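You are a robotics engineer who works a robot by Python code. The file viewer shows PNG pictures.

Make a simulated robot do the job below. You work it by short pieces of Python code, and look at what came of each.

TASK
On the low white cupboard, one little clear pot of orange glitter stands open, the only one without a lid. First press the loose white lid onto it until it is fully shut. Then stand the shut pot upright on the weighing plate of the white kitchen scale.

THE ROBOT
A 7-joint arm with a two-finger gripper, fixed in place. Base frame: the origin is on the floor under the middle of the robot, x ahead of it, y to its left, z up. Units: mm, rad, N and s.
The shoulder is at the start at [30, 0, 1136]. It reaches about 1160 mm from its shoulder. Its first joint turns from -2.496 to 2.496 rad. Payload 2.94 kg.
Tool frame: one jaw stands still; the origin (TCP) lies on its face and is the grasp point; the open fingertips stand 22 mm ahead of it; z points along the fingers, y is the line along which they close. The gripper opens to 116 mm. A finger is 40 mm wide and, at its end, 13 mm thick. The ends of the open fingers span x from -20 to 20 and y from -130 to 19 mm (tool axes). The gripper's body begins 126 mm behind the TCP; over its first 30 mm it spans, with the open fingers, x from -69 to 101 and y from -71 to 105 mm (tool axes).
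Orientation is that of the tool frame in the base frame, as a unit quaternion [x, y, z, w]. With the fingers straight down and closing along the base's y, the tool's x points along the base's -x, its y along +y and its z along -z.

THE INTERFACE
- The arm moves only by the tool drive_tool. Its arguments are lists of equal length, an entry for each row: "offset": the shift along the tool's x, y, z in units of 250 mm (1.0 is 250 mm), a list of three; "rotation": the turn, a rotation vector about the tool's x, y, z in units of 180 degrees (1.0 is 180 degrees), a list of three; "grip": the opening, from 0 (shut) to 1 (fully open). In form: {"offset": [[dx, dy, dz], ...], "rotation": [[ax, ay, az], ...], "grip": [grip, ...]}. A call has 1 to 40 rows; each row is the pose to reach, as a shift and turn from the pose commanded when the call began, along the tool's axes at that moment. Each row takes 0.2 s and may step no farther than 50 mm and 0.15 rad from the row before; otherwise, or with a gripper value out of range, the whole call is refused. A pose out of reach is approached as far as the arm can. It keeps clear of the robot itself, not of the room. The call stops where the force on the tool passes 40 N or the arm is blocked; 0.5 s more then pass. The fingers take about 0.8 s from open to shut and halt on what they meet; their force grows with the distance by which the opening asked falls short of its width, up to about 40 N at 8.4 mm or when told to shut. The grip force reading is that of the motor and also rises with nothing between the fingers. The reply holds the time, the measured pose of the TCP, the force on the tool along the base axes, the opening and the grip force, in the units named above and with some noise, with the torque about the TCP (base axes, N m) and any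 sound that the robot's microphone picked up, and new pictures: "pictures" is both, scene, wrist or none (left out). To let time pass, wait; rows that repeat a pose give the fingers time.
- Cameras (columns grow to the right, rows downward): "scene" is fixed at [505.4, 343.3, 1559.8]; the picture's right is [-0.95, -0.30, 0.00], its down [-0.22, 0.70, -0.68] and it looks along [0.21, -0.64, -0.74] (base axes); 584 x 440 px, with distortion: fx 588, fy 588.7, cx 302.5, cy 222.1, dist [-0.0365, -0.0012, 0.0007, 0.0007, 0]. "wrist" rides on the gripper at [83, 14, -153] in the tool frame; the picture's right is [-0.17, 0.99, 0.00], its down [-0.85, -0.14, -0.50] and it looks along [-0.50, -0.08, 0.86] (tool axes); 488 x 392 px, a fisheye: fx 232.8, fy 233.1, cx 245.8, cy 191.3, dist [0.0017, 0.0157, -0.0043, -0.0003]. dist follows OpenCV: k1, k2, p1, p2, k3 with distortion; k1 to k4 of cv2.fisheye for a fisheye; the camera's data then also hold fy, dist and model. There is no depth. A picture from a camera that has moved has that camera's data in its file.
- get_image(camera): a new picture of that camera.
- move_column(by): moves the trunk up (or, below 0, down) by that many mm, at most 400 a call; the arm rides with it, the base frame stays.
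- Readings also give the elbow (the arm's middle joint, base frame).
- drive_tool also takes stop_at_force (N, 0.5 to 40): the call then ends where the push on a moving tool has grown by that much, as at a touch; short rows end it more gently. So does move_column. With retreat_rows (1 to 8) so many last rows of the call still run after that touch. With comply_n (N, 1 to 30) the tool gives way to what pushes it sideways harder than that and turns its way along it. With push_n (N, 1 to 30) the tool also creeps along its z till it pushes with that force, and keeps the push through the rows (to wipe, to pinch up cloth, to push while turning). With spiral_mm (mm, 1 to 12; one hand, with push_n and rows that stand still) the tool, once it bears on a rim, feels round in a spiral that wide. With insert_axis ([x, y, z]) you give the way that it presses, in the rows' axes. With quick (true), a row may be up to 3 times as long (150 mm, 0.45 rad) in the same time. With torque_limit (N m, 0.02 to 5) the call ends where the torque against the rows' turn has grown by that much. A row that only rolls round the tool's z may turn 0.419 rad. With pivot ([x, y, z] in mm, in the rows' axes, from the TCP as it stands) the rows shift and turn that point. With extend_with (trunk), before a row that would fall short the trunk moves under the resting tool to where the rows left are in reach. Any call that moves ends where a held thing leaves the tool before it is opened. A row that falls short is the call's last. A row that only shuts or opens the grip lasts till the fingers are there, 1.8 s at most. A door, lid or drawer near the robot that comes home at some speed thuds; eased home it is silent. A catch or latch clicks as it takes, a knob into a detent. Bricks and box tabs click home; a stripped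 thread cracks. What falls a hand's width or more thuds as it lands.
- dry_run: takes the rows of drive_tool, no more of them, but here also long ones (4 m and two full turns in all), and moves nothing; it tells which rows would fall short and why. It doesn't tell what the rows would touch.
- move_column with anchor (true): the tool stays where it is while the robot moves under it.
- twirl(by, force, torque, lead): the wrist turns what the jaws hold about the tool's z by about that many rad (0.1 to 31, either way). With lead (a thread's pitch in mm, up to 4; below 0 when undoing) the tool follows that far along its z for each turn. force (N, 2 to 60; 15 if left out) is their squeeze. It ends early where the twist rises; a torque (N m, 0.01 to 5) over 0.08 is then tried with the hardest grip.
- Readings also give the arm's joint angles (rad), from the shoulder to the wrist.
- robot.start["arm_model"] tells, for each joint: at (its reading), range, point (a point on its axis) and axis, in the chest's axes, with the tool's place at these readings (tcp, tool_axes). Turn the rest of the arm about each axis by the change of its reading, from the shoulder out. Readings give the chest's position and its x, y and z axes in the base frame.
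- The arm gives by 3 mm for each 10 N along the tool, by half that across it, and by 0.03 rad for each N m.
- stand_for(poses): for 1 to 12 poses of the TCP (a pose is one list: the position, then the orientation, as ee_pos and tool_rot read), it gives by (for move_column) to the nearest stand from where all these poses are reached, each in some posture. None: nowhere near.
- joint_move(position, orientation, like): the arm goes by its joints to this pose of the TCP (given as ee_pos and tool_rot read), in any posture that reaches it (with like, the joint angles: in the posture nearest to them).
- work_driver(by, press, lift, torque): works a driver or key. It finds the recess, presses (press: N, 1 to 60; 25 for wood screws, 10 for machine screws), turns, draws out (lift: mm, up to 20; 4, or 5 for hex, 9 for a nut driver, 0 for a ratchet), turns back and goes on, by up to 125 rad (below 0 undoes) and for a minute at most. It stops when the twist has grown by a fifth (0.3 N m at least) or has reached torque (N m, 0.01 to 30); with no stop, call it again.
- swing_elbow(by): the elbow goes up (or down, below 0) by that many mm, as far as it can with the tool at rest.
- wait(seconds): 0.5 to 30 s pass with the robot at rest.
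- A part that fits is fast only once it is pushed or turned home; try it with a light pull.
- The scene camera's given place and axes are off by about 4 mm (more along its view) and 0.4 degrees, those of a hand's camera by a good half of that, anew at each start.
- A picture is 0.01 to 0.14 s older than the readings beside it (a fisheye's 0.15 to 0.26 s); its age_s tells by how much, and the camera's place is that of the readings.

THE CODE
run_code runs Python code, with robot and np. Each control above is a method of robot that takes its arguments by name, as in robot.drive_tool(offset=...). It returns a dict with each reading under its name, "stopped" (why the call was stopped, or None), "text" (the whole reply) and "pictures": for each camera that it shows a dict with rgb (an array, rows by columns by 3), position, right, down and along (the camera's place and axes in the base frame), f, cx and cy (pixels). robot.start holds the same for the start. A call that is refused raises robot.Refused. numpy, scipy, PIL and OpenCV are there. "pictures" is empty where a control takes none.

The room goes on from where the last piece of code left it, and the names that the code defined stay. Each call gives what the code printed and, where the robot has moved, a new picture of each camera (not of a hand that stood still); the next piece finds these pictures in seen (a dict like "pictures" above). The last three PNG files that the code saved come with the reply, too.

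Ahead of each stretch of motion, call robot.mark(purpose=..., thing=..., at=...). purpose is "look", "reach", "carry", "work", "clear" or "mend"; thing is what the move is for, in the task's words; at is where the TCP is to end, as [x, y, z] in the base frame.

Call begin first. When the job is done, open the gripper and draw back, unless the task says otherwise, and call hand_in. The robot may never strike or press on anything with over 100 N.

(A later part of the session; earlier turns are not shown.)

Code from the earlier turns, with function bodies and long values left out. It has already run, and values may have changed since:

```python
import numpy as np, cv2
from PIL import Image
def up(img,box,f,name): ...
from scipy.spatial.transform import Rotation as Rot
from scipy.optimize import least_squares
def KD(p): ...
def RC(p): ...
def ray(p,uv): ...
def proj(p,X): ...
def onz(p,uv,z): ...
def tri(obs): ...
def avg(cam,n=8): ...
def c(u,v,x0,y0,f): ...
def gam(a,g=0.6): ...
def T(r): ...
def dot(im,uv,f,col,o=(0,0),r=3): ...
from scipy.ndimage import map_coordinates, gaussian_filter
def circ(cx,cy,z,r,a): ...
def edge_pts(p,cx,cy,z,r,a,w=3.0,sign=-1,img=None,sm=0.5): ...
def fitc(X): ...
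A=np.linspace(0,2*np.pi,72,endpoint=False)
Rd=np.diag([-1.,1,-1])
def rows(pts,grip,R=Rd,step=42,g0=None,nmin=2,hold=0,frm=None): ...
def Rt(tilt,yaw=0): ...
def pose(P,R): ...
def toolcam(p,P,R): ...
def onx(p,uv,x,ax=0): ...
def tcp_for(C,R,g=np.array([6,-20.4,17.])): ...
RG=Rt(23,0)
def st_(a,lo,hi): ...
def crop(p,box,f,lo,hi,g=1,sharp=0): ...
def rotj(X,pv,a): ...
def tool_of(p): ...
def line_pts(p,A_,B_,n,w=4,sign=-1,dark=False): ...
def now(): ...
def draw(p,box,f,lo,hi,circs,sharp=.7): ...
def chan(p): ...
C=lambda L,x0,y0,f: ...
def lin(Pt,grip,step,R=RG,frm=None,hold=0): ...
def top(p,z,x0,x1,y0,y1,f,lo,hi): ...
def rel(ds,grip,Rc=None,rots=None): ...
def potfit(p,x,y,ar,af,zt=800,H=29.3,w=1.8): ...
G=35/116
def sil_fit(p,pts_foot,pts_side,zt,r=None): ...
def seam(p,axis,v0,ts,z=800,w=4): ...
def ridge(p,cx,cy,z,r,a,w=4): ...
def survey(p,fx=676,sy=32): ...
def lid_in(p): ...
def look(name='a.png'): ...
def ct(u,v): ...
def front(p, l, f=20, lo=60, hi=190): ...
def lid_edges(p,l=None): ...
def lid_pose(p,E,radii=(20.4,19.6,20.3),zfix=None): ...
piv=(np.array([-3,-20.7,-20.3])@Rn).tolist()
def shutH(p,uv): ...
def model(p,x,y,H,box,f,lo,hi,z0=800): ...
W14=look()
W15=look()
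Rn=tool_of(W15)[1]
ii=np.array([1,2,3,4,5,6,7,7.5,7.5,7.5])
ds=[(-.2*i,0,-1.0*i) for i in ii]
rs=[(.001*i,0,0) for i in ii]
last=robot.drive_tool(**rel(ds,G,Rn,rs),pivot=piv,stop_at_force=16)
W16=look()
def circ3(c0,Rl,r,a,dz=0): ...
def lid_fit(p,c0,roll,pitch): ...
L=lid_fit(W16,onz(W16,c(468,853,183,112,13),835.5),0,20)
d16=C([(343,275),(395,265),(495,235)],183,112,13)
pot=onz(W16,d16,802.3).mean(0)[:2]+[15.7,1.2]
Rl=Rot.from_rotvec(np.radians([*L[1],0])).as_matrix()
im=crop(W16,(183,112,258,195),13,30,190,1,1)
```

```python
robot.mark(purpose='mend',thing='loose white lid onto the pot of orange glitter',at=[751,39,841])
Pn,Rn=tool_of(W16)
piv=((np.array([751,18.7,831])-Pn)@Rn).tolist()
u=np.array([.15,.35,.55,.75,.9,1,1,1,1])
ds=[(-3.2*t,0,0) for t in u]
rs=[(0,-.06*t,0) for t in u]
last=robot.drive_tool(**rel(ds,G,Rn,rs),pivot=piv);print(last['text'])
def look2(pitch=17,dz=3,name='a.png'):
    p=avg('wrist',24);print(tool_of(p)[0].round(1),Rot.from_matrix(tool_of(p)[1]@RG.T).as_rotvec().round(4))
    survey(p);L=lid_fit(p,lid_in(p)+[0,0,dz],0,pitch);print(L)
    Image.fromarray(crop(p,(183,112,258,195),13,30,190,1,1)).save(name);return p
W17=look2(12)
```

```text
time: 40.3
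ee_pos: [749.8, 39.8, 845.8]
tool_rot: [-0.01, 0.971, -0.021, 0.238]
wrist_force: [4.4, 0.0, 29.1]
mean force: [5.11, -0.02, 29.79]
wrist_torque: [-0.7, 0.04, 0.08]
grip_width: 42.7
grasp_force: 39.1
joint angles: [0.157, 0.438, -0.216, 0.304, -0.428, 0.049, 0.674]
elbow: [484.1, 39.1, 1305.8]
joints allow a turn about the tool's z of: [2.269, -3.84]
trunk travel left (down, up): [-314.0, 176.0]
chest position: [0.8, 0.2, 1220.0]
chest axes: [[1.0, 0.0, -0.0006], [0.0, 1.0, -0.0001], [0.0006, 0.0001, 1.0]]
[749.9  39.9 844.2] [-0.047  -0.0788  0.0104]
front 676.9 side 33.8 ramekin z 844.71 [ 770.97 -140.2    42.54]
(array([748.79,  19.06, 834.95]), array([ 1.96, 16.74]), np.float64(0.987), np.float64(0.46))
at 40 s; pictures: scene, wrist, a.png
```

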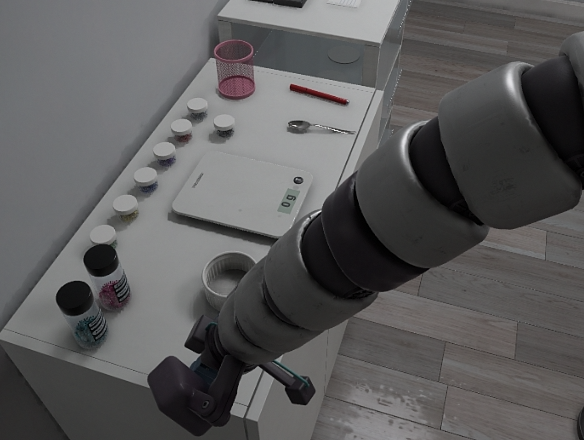

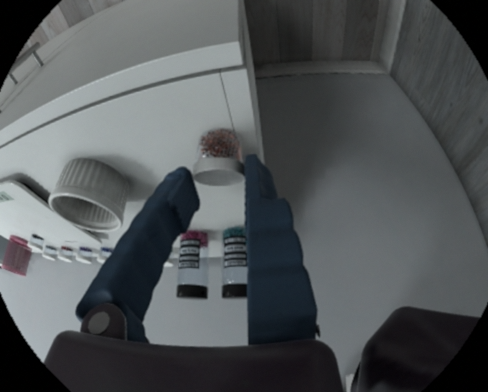

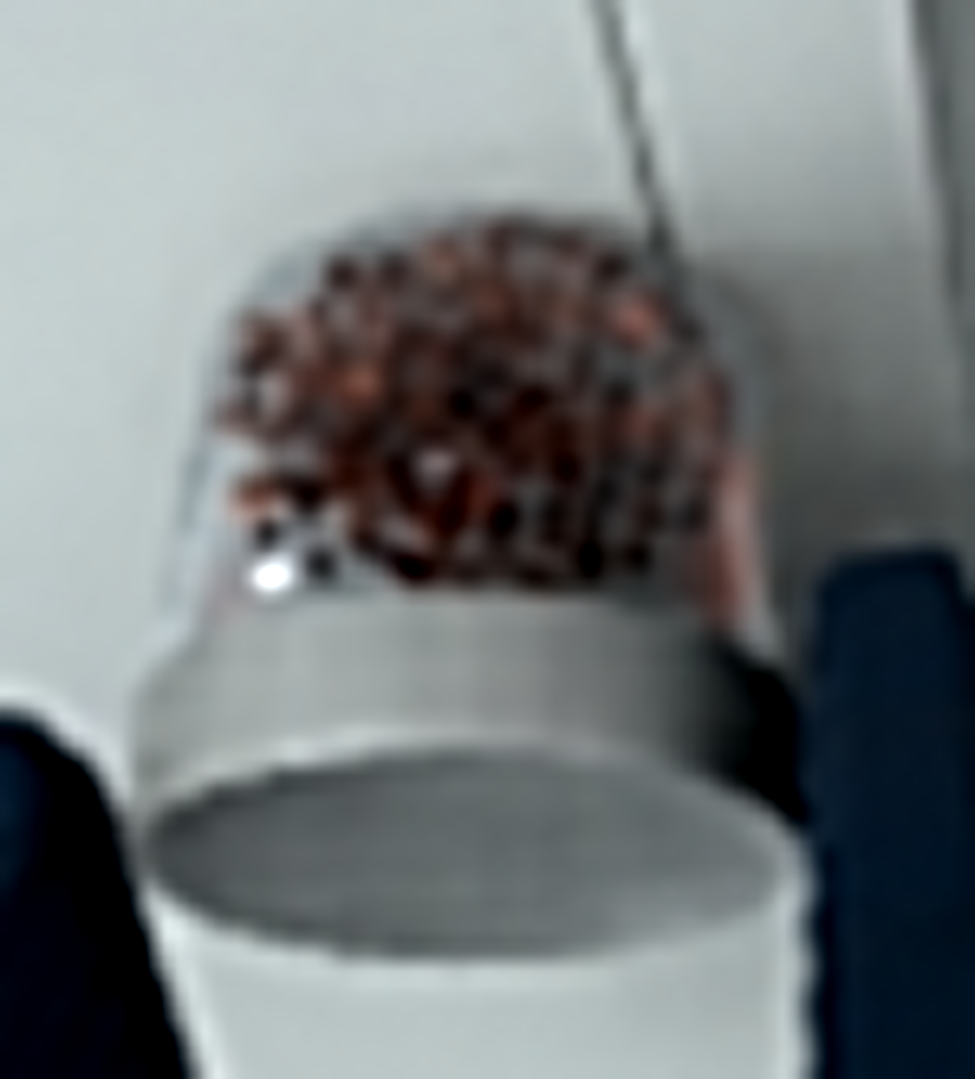

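```python
robot.mark(purpose='mend',thing='loose white lid on the pot of orange glitter',at=[746,13,872])
Pn,Rn=tool_of(W17)
u=np.array([.15,.4,.7,.9,1,1,1])
last=robot.drive_tool(**rel([(1.8*t,0,9.5*t) for t in u],G,Rn,[(-.012*t,0,0) for t in u]),pivot=piv);print(last['text'])
W18=look2(17)
```

```text
time: 41.8
ee_pos: [747.0, 38.6, 846.3]
tool_rot: [-0.009, 0.971, -0.023, 0.236]
wrist_force: [3.0, -1.6, 11.1]
mean force: [2.98, -0.61, 11.47]
wrist_torque: [-0.35, -0.01, 0.05]
grip_width: 42.7
grasp_force: 39.1
joint angles: [0.154, 0.435, -0.216, 0.307, -0.424, 0.049, 0.675]
elbow: [482.2, 42.0, 1308.2]
joints allow a turn about the tool's z of: [2.269, -3.84]
trunk travel left (down, up): [-314.0, 176.0]
chest position: [2.8, 0.4, 1219.7]
chest axes: [[1.0, 0.0, -0.0018], [0.0, 1.0, -0.0001], [0.0018, 0.0001, 1.0]]
[749.4  39.8 846.6] [-0.049  -0.0743  0.0095]
front 678.1 side 33.3 ramekin z 845.82 [ 771.76 -140.7    42.58]
(array([748.21,  18.91, 837.38]), array([ 2.03, 17.14]), np.float64(0.991), np.float64(0.41))
at 42 s; pictures: scene, wrist, a.png
```

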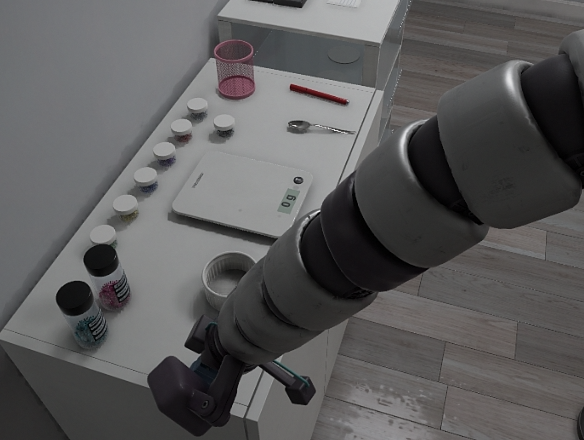

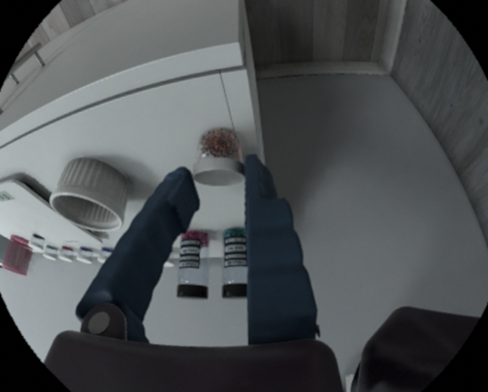

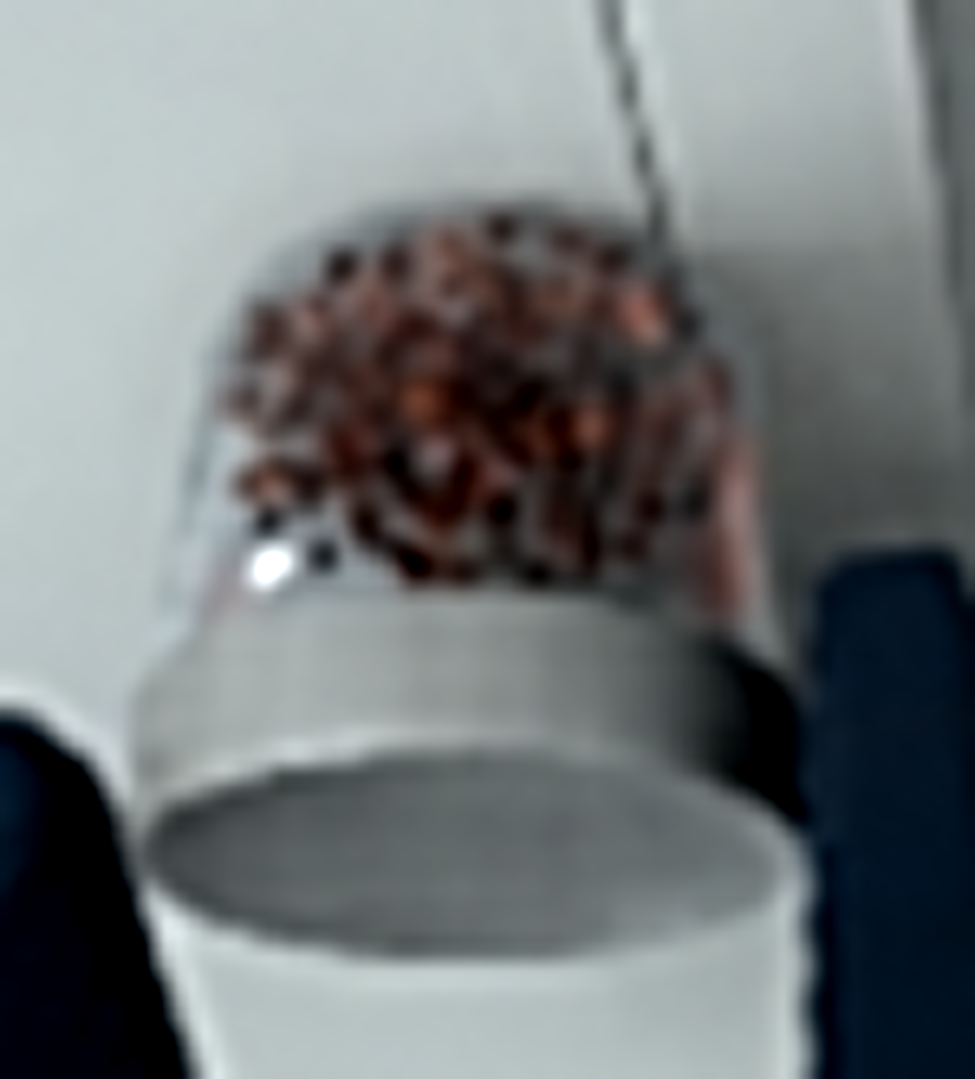

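```python
u=np.array([.3,.65,.9,1,1,1])
last=robot.drive_tool(**rel([(1.8*t,-.2*t,5.3*t) for t in u],G,Rn,[(-.006*t,0,0) for t in u]),pivot=piv);print(last['text'])
W19=look2(17)
for t in (0,2,4,6):
    print(t,robot.dry_run(**rows([(747,14,880)],54/116,R=Rt(t),frm=now()))['text'][:150],robot.dry_run(**rows([(747,14,836)],54/116,R=Rt(t),frm=now()))['text'][:150])
```

```text
time: 43.3
ee_pos: [748.8, 40.6, 847.2]
tool_rot: [-0.007, 0.972, -0.022, 0.234]
wrist_force: [-0.1, -1.1, 0.3]
mean force: [0.19, 0.16, 1.06]
wrist_torque: [-0.01, 0.03, 0.05]
grip_width: 42.7
grasp_force: 39.9
joint angles: [0.12, 0.433, -0.187, 0.309, -0.396, 0.049, 0.623]
elbow: [487.1, 39.0, 1310.7]
joints allow a turn about the tool's z of: [2.269, -3.665]
trunk travel left (down, up): [-314.0, 176.0]
chest position: [2.4, -0.2, 1219.8]
chest axes: [[1.0, 0.0, -0.0023], [0.0, 1.0, -0.0001], [0.0023, 0.0001, 1.0]]
[749.   39.1 847.7] [-0.0459 -0.0708  0.0068]
front 677.5 side 32.8 ramekin z 846.14 [ 771.24 -141.2    42.72]
(array([747.73,  18.25, 838.46]), array([ 2.29, 17.28]), np.float64(0.991), np.float64(0.41))
0 every row is in reach every row is in reach
2 every row is in reach every row is in reach
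4 every row is in reach every row is in reach
6 every row is in reach every row is in reach
at 43 s; pictures: scene, wrist, a.png
```

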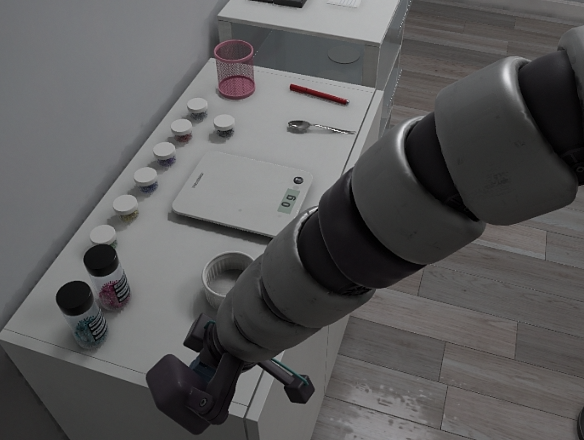

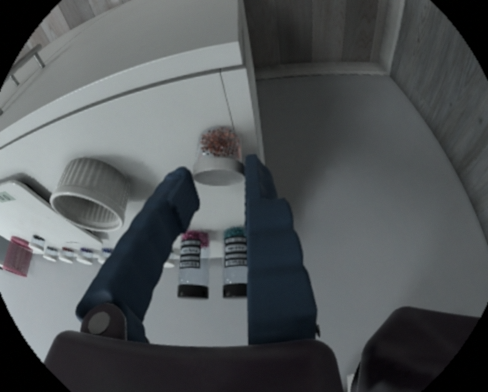

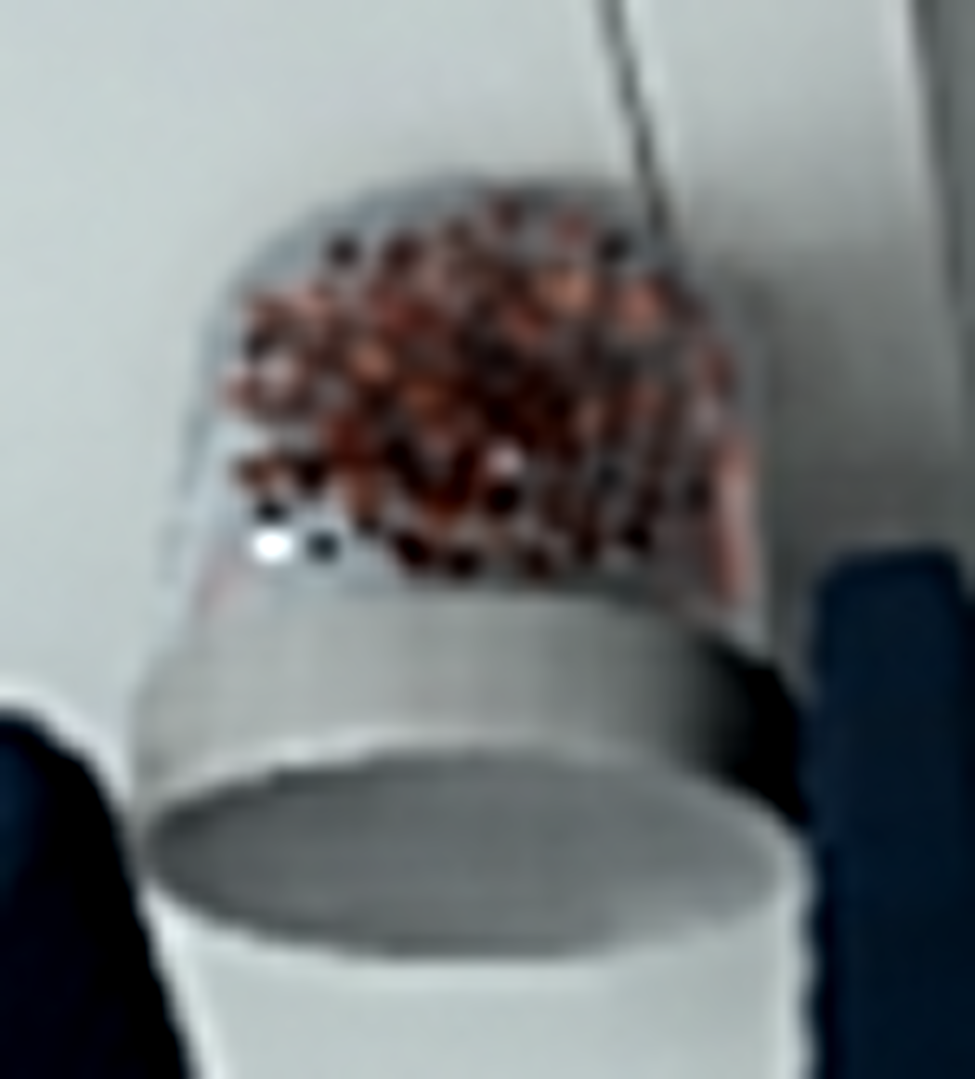

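```python
Pn,Rn=tool_of(W19)
ds=[(-.7,0,.1),(-1.2,0,.2),(-1.2,0,.2),(-1.2,0,.2),(-1.2,.3,.2),(-1.2,1.5,.2),(-1.2,3,.4),(-1.2,4,1)]
gs=np.array([35,35,40,44,48,52,54,54])/116
last=robot.drive_tool(**rel(ds,gs,Rn));print(last['text'])
W20=avg('wrist',24);print(tool_of(W20)[0]);survey(W20)
Image.fromarray(crop(W20,(178,112,258,195),13,30,190,1,1)).save('a.png')
```

```text
time: 45.3
ee_pos: [748.9, 43.7, 849.3]
tool_rot: [-0.008, 0.972, -0.023, 0.235]
wrist_force: [-0.2, 0.3, -0.1]
wrist_torque: [0.02, 0.01, -0.01]
grip_width: 54.6
grasp_force: 0.1
joint angles: [0.147, 0.433, -0.216, 0.307, -0.419, 0.052, 0.682]
elbow: [483.6, 45.3, 1307.2]
joints allow a turn about the tool's z of: [2.269, -3.84]
trunk travel left (down, up): [-314.0, 176.0]
chest position: [2.4, -0.2, 1219.8]
chest axes: [[1.0, 0.0, -0.0023], [0.0, 1.0, -0.0001], [0.0023, 0.0001, 1.0]]
[750.09342757  44.2632043  848.34343205]
front 678.8 side 33.75 ramekin z 846.81 [ 771.77 -140.25   42.74]
at 45 s; pictures: scene, wrist, a.png
```

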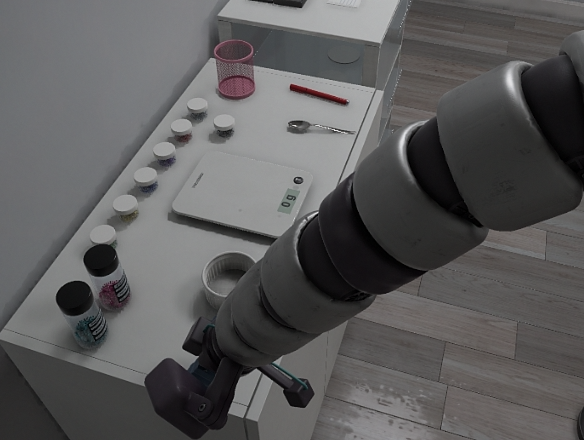

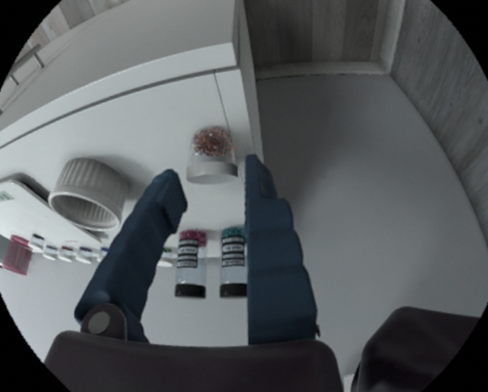

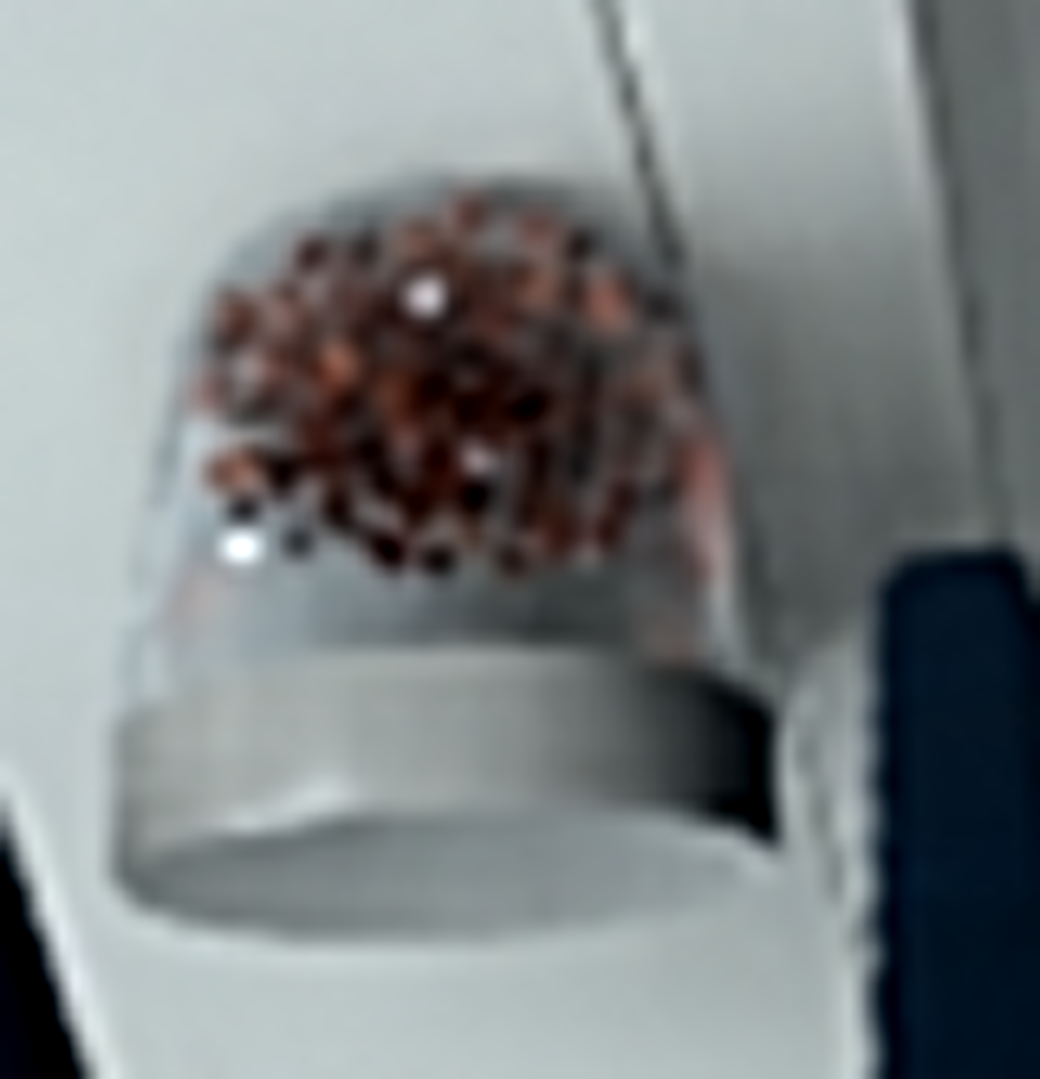

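```python
L20=lid_fit(W20,onz(W20,c(447,872,178,112,13),838.5),0,24);print(L20)
Pn=np.array([749,43.8,848.6]);Rn=tool_of(W20)[1]
r=rows([Pn+(0,2,45),(747,35,897),(744,13,888)],54/116,R=Rt(0),frm=(Pn,Rn),step=12)
# keep the turn for the later part of the way, once the fingers are over the lid
N=len(r['grip']);rv=np.array(r['rotation'][-1]);w=np.clip((np.arange(1,N+1)-2)/(N-2),0,1);w=3*w**2-2*w**3
r['rotation']=(w[:,None]*rv).tolist();print(N,(np.array(r['offset'])*250@Rn.T+Pn).round(0),w.round(2))
last=robot.drive_tool(**r);print(last['text'])
W21=avg('wrist',24);S21=avg('scene',24);print(tool_of(W21)[0],Rot.from_matrix(tool_of(W21)[1]@Rd.T).as_rotvec());survey(W21)
Image.fromarray(crop(W21,(195,100,285,195),11,20,190,1,1)).save('a.png')
Image.fromarray(crop(S21,(175,345,240,405),16,40,160,1,.5)).save('b.png')
```

```text
(array([750.15,  16.89, 838.5 ]), array([ 0.39, 24.12]), np.float64(0.998), np.float64(0.71))
9 [[749.  44. 851.]
 [749.  44. 857.]
 [749.  44. 866.]
 [749.  43. 877.]
 [748.  39. 887.]
 [746.  30. 892.]
 [745.  21. 891.]
 [744.  15. 889.]
 [744.  13. 888.]] [0.   0.   0.06 0.2  0.39 0.61 0.8  0.94 1.  ]
time: 47.6
ee_pos: [744.2, 12.0, 887.2]
tool_rot: [-0.002, 1.0, 0.003, 0.0]
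wrist_force: [1.0, -0.2, -0.1]
wrist_torque: [0.0, -0.06, 0.0]
grip_width: 54.6
grasp_force: 0.0
joint angles: [-0.14, 0.536, 0.086, 0.042, 0.012, 0.456, -0.04]
elbow: [528.8, 15.6, 1283.4]
joints allow a turn about the tool's z of: [2.967, -3.142]
trunk travel left (down, up): [-314.0, 176.0]
chest position: [2.8, 0.3, 1222.3]
chest axes: [[1.0, 0.0, -0.0026], [0.0, 1.0, -0.0001], [0.0026, 0.0001, 1.0]]
[744.81241979  12.05825956 887.76788824] [0.00285015 0.001128   0.00629241]
front 678.6 side 32.5 ramekin z 844.15 [ 773.61 -141.5    43.56]
at 48 s; pictures: scene, wrist, a.png, b.png
```

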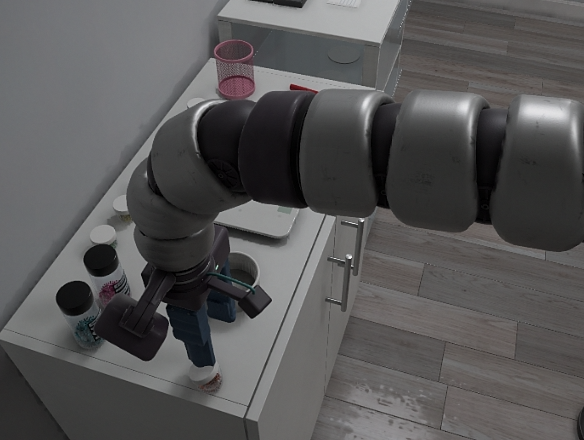

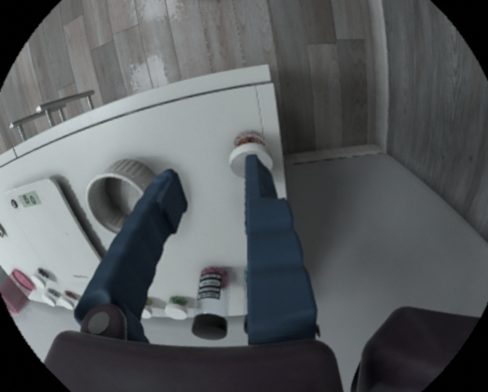

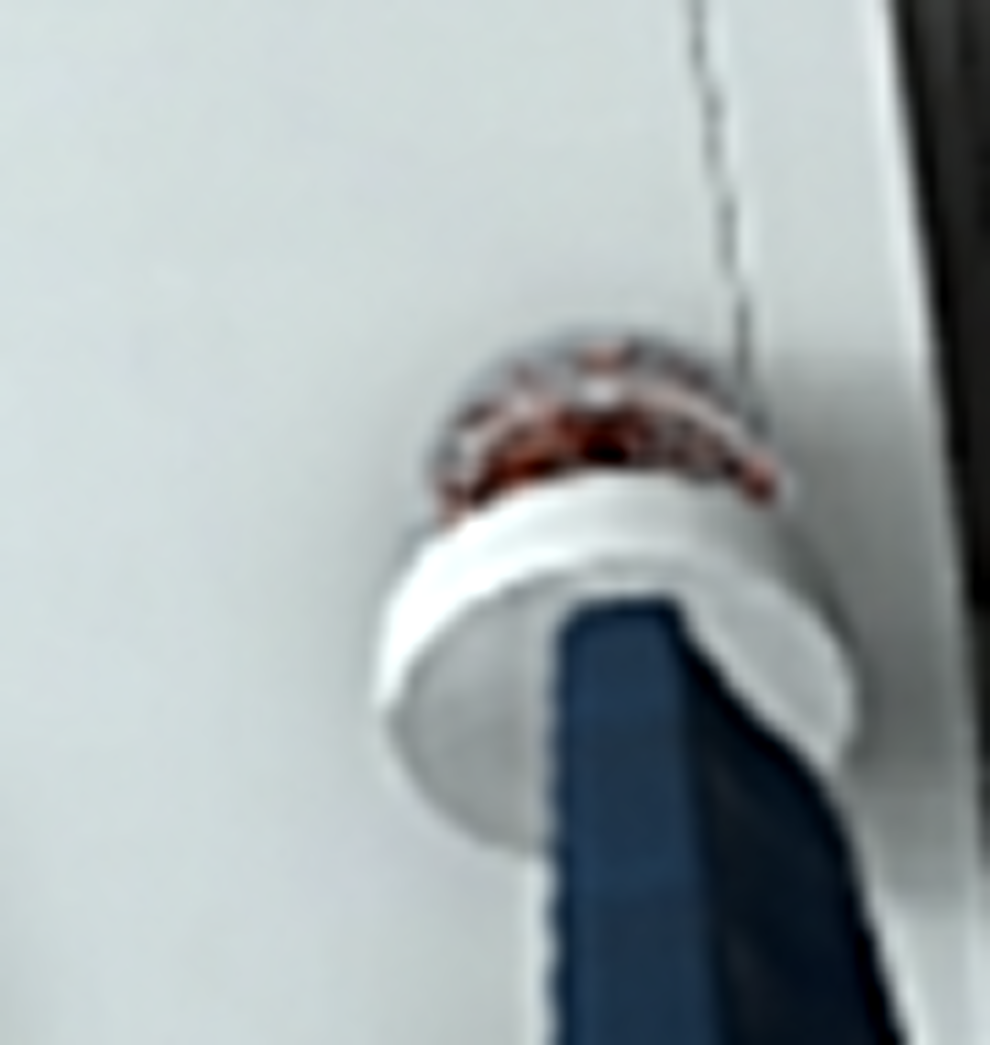

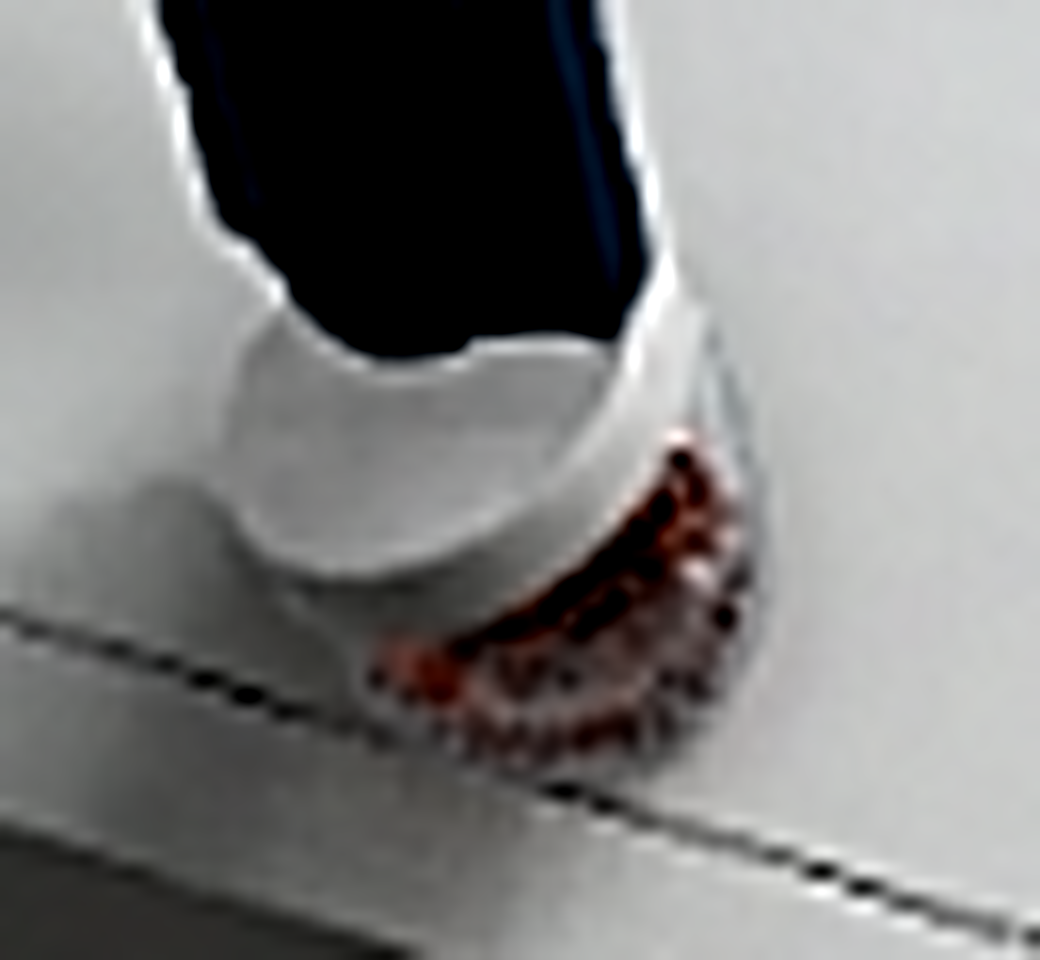

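```python
def shifted(p,d): q=dict(p);q['position']=p['position']+np.array(d,float);return q
# common frame: front seam x=678.2, side seam y=33.3, top z=800
W20c=shifted(W20,(678.2-(678.8-.37*.8),33.3-33.75,-.8));W21c=shifted(W21,(678.2-678.6,33.3-32.5,0.3));S21c=shifted(S21,(678.2-684.8,33.3-25.4,0))
tops={'20':(W20c,C([(122,880),(190,920),(300,940),(420,946),(550,935),(680,905),(775,860),(700,820),(560,803),(430,805),(290,822),(180,845)],178,112,13)),
'21':(W21c,C([(378,710),(405,785),(460,835),(530,857),(840,755),(853,695),(815,625),(740,575),(630,550),(520,568),(430,625)],195,100,11)),
's':(S21c,C([(285,303),(242,360),(220,440),(232,515),(280,565),(350,578),(440,555),(530,505),(595,435),(632,350)],175,345,16))}
bots={'20':C([(125,722),(220,675),(340,652),(480,645),(600,655),(700,675),(765,705)],178,112,13),'21':C([(410,555),(465,513),(540,483),(620,468),(700,480),(770,510)],195,100,11),'s':C([(440,640),(520,593),(600,525),(665,450),(700,370),(703,310)],175,345,16)}
def f(q):
    Rl=Rot.from_rotvec([q[3],q[4],0]).as_matrix();n=Rl[:,2];o=[]
    for k,(p,uv) in tops.items():
        for U,c1,r in ((uv,q[:3],q[5]),(bots[k],q[:3]-n*q[6],20.6)):
            d=ray(p,U);X=p['position']+d*(((c1-p['position'])@n)/(d@n))[:,None];v=X-c1;Y=c1+v/np.linalg.norm(v,axis=1)[:,None]*r
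            o.append(np.linalg.norm(proj(p,Y)-U,axis=1)*np.sign(np.linalg.norm(v,axis=1)-r))
    return np.concatenate(o)
r=least_squares(f,[750,17,838,0,.4,20.3,8.5]);q=r.x;print(q[:3].round(2),np.degrees(q[3:5]).round(1),q[5:].round(2),np.std(r.fun))
Rl=Rot.from_rotvec([q[3],q[4],0]).as_matrix();print('mouth',q[:3]-Rl[:,2]*q[6],'high edge',q[:3]-Rl[:,0]*20)
def fixr(X,r): return least_squares(lambda a:np.hypot(X[:,0]-a[0],X[:,1]-a[1])-r,[745,18]).x.round(2)
print('pot 20',onz(W20c,C([(315,252),(366,245),(468,212)],178,112,13),802.3).mean(0)[:2]+[15.7,1.2],fixr(onz(W20c,C([(225,262),(300,212),(400,182),(500,173),(600,190)],178,112,13),800),18.7))
print('pot 21',fixr(onz(W21c,C([(425,470),(460,400),(530,347),(610,328),(700,345),(775,420)],195,100,11),800),18.7))
print('pot s',fixr(onz(S21c,C([(765,600),(745,680),(695,745),(630,785),(500,778)],175,345,16),800),18.7))
print('finger near corner',tri([(W21c,c(672,600,195,100,11)),(S21c,c(618,340,175,345,16))]),tri([(W21c,c(562,610,195,100,11)),(S21c,c(655,262,175,345,16))]))
print('finger far corner',onz(S21c,c(212,222,175,345,16),866),'TCP',tool_of(W21c)[0])
```

```text
[750.05  17.07 837.56] [ 1.3 24.5] [20.2   8.75] 0.4279340952393171
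mouth [746.42394998  17.26367654 829.598074  ] high edge [731.85416818  16.97591272 845.85158346]
pot 20 [744.75702693  17.42509322] [744.93  18.09]
pot 21 [743.85  18.29]
pot s [743.29  16.21]
finger near corner (array([726.98068682,  23.84373524, 868.6568728 ]), [array([-0.04, -1.08]), array([-0.55, -0.35])]) (array([727.1115992 ,  15.84181643, 867.54433673]), [array([-0.03, -0.84]), array([-0.43, -0.27])])
finger far corner [763.3738915   23.19090892 866.        ] TCP [744.41241979  12.85825956 888.06788824]
at 48 s; pictures: none, as the robot has not moved
```

```python
robot.mark(purpose='mend',thing='loose white lid on the pot of orange glitter',at=[737,10,859])
GO=54/116
ds=[(.3,-.6,-3),(.9,-1.6,-9),(1.4,-2.2,-15),(1.5,-2.3,-19),(1.4,-2.3,-20.7),(0,-2.3,-21.8),(-1.6,-2.3,-22.7),(-2.9,-2.3,-23.6),(-3.8,-2.3,-24.5)]
last=robot.drive_tool(**rel(ds,GO,Rd),stop_at_force=5);print(last['text'])
def both():
    w=avg('wrist',24);s_=avg('scene',24);print(tool_of(w)[0].round(1),Rot.from_matrix(tool_of(w)[1]@Rd.T).as_rotvec().round(4))
    Image.fromarray(crop(w,(205,115,295,205),11,20,190,1,1)).save('a.png')
    Image.fromarray(crop(s_,(175,345,240,405),16,25,160,.9,.5)).save('b.png');return w,s_
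W22,S22=both()
```

```text
time: 49.8
ee_pos: [739.0, 9.7, 862.0]
tool_rot: [-0.003, 1.0, 0.002, 0.001]
wrist_force: [-0.2, -0.3, -0.4]
wrist_torque: [0.02, -0.02, 0.05]
grip_width: 54.6
grasp_force: 0.0
joint angles: [-0.133, 0.546, 0.084, 0.047, 0.016, 0.436, -0.042]
elbow: [525.2, 14.9, 1268.7]
joints allow a turn about the tool's z of: [2.967, -3.142]
trunk travel left (down, up): [-314.0, 176.0]
chest position: [2.8, 0.2, 1222.3]
chest axes: [[1.0, 0.0, -0.0026], [0.0, 1.0, -0.0001], [0.0026, 0.0001, 1.0]]
[740.2  10.9 861.4] [ 0.0037 -0.0001  0.0048]
at 50 s; pictures: scene, wrist, a.png, b.png
```

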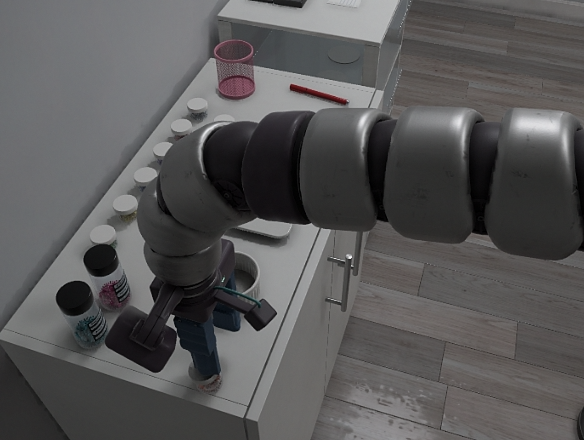

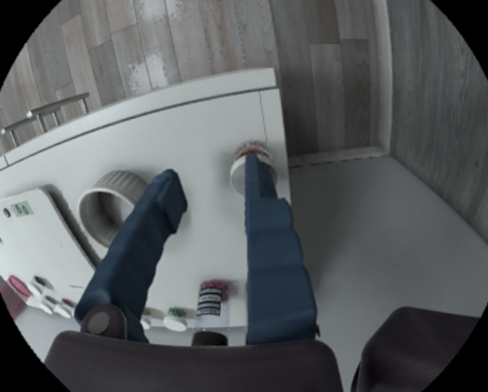

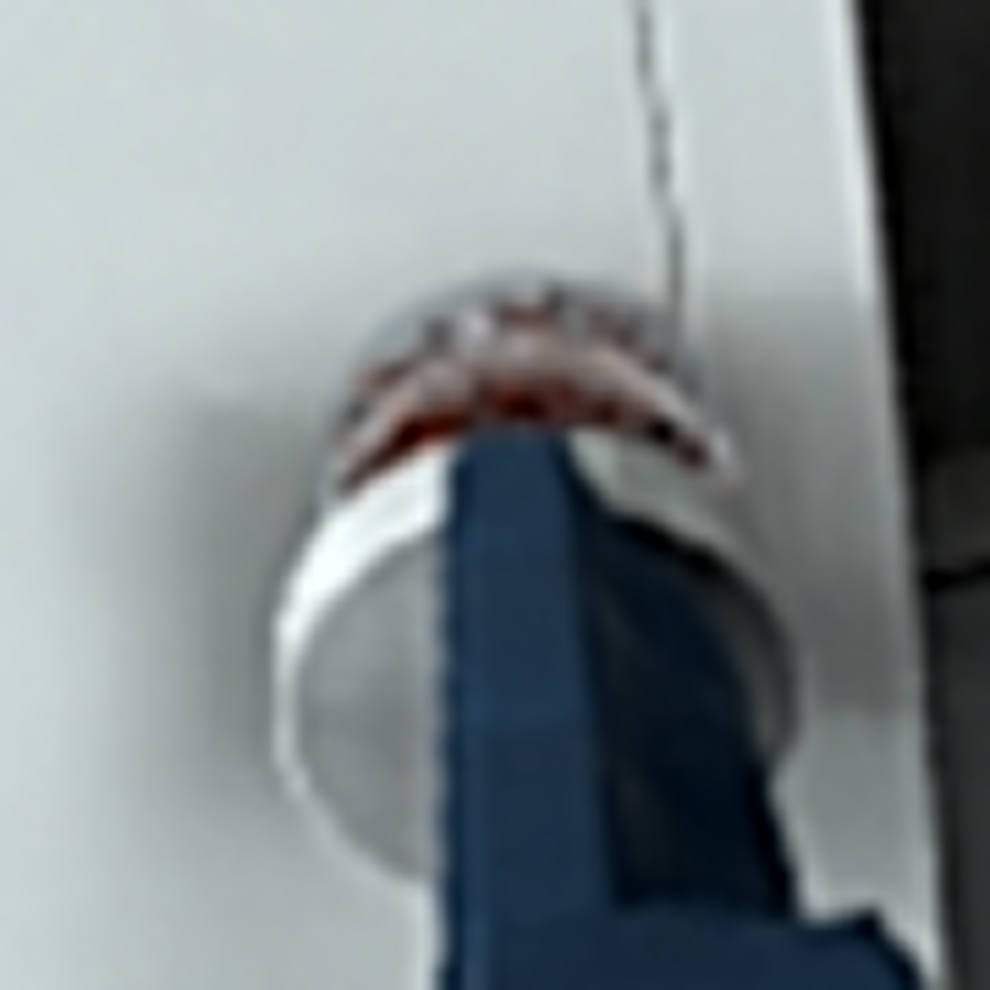

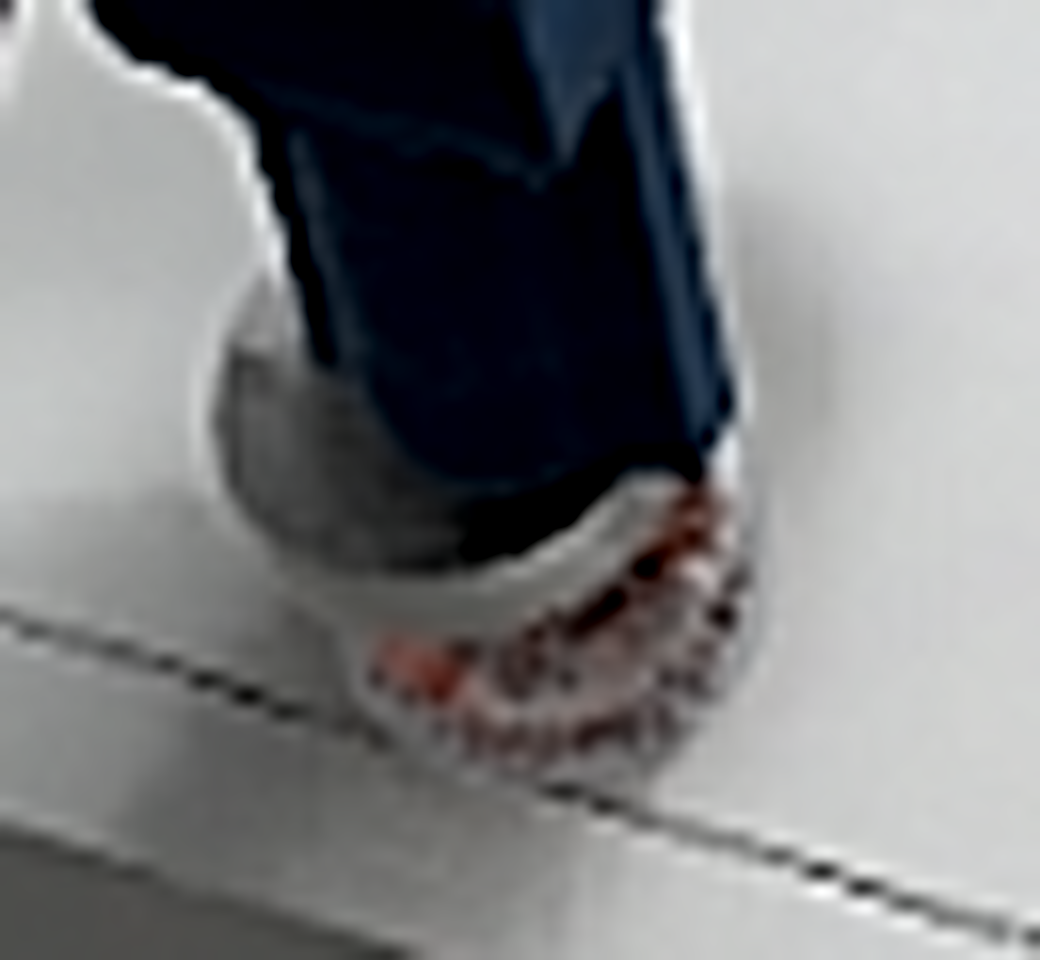

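```python
def common(p):
    fx=np.median(seam(p,0,678,np.arange(-60,25,10),w=6));sy=np.median(seam(p,1,33,[685,692,700,707,715]));print(fx,sy)
    return shifted(p,(678.2-fx,33.3-sy,0))
def lidfit3(tops,bots,q0):
    def f(q):
        n=Rot.from_rotvec([q[3],q[4],0]).as_matrix()[:,2];o=[]
        for k,(p,uv) in tops.items():
            for U,c1,r in ((uv,q[:3],20.0),(bots[k],q[:3]-n*8.75,20.6)):
                d=ray(p,U);X=p['position']+d*(((c1-p['position'])@n)/(d@n))[:,None];v=X-c1;Y=c1+v/np.linalg.norm(v,axis=1)[:,None]*r
                o.append(np.linalg.norm(proj(p,Y)-U,axis=1)*np.sign(np.linalg.norm(v,axis=1)-r))
        return np.concatenate(o)
    r=least_squares(f,q0);q=r.x;Rl=Rot.from_rotvec([q[3],q[4],0]).as_matrix()
    print(q[:3].round(2),np.degrees(q[3:5]).round(1),round(np.std(r.fun),2),'mouth',(q[:3]-Rl[:,2]*8.75).round(2),'near edge',(q[:3]-Rl[:,0]*20).round(2));return q
W22c=common(W22);SO=(678.2-684.8,33.3-25.4,0);S22c=shifted(S22,SO)
q=lidfit3({'w':(W22c,C([(425,538),(360,575),(310,635),(292,705),(305,780),(355,845),(415,882),(650,530),(720,570),(775,630),(798,700),(785,760)],205,115,11)),
's':(S22c,C([(268,275),(228,335),(212,410),(225,485),(270,545),(340,573),(430,574),(500,558),(560,530),(610,485)],175,345,16))},
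{'w':C([(310,530),(350,492),(400,458),(440,440),(600,432),(660,450),(715,485)],205,115,11),'s':C([(400,635),(480,635),(560,603),(630,552),(680,497)],175,345,16)},[748,17,838,0,.1])
```

```text
677.7 33.2
[749.08  16.87 837.18] [ 2.5 11.5] 0.52 mouth [747.34  17.24 828.61] near edge [729.48  16.78 841.16]
at 50 s; pictures: none, as the robot has not moved
```

```python
Rn=tool_of(W22)[1]
pivF=[-8,6,21]
ds=[(0,0,-.7),(0,.2,-1.8),(0,.3,-3),(-.1,.4,-3.8),(-.6,.4,-4.1),(-1.6,.4,-4.1),(-2.6,.4,-4.1),(-3.6,.4,-4.1),(-4.4,.4,-4.1),(-4.6,.4,-4.1),(-4.6,.4,-4.1),(-4.6,.4,-4.1)]
rs=[(0,.055*t,0) for t in (.2,.55,.85,1,1,1,1,1,1,1,1,1)]
r=rel(ds,GO,Rn,rs)
d=robot.dry_run(**rel([(0,0,-25)],GO,Rn,[(0,.06,0)]))['text'];print(d)
if d.startswith('every'):
    last=robot.drive_tool(**r,pivot=pivF,stop_at_force=14);print(last['text'])
    W23,S23=both()
```

```text
would fall short: row 1 (row 1: joint 2 at its end (1 is at the shoulder); short by 4.0 mm and 0.017 rad; the last pose is in reach with the trunk moved by -50.0 mm; with extend_with the robot looks for a place from which the rows are in reach)
at 50 s; pictures: scene, wrist
```

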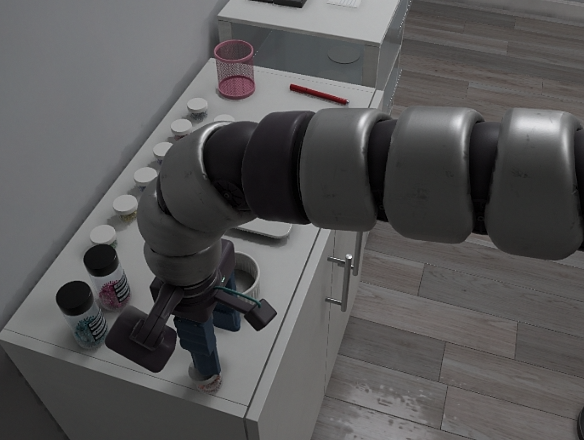

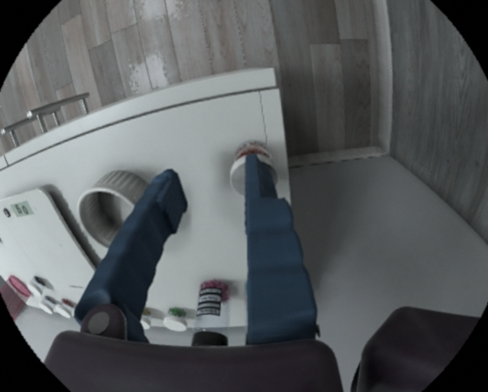

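```python
rs=[(0,.042*t,0) for t in (.2,.55,.85,1,1,1,1,1,1,1,1,1)]
r=rel(ds,GO,Rn,rs)
d=robot.dry_run(**r,pivot=pivF)['text'];print(d)
if d.startswith('every'):
    last=robot.drive_tool(**r,pivot=pivF,stop_at_force=14);print(last['text'])
    W23,S23=both()
```

```text
every row is in reach
time: 52.3
ee_pos: [736.4, 10.9, 860.9]
tool_rot: [-0.001, 1.0, -0.001, -0.022]
wrist_force: [-0.4, 0.7, -0.2]
mean force: [-0.05, -0.01, 0.34]
wrist_torque: [0.02, 0.0, -0.03]
grip_width: 54.6
grasp_force: 0.0
joint angles: [-0.126, 0.581, 0.075, -0.012, 0.023, 0.497, -0.03]
elbow: [530.9, 20.2, 1245.6]
joints allow a turn about the tool's z of: [2.967, -2.967]
trunk travel left (down, up): [-314.0, 176.0]
chest position: [2.8, 0.2, 1222.3]
chest axes: [[1.0, 0.0, -0.0026], [0.0, 1.0, -0.0001], [0.0026, 0.0001, 1.0]]
[736.6  10.6 859.9] [-0.0014  0.0457  0.0041]
at 52 s; pictures: scene, wrist, a.png, b.png
```

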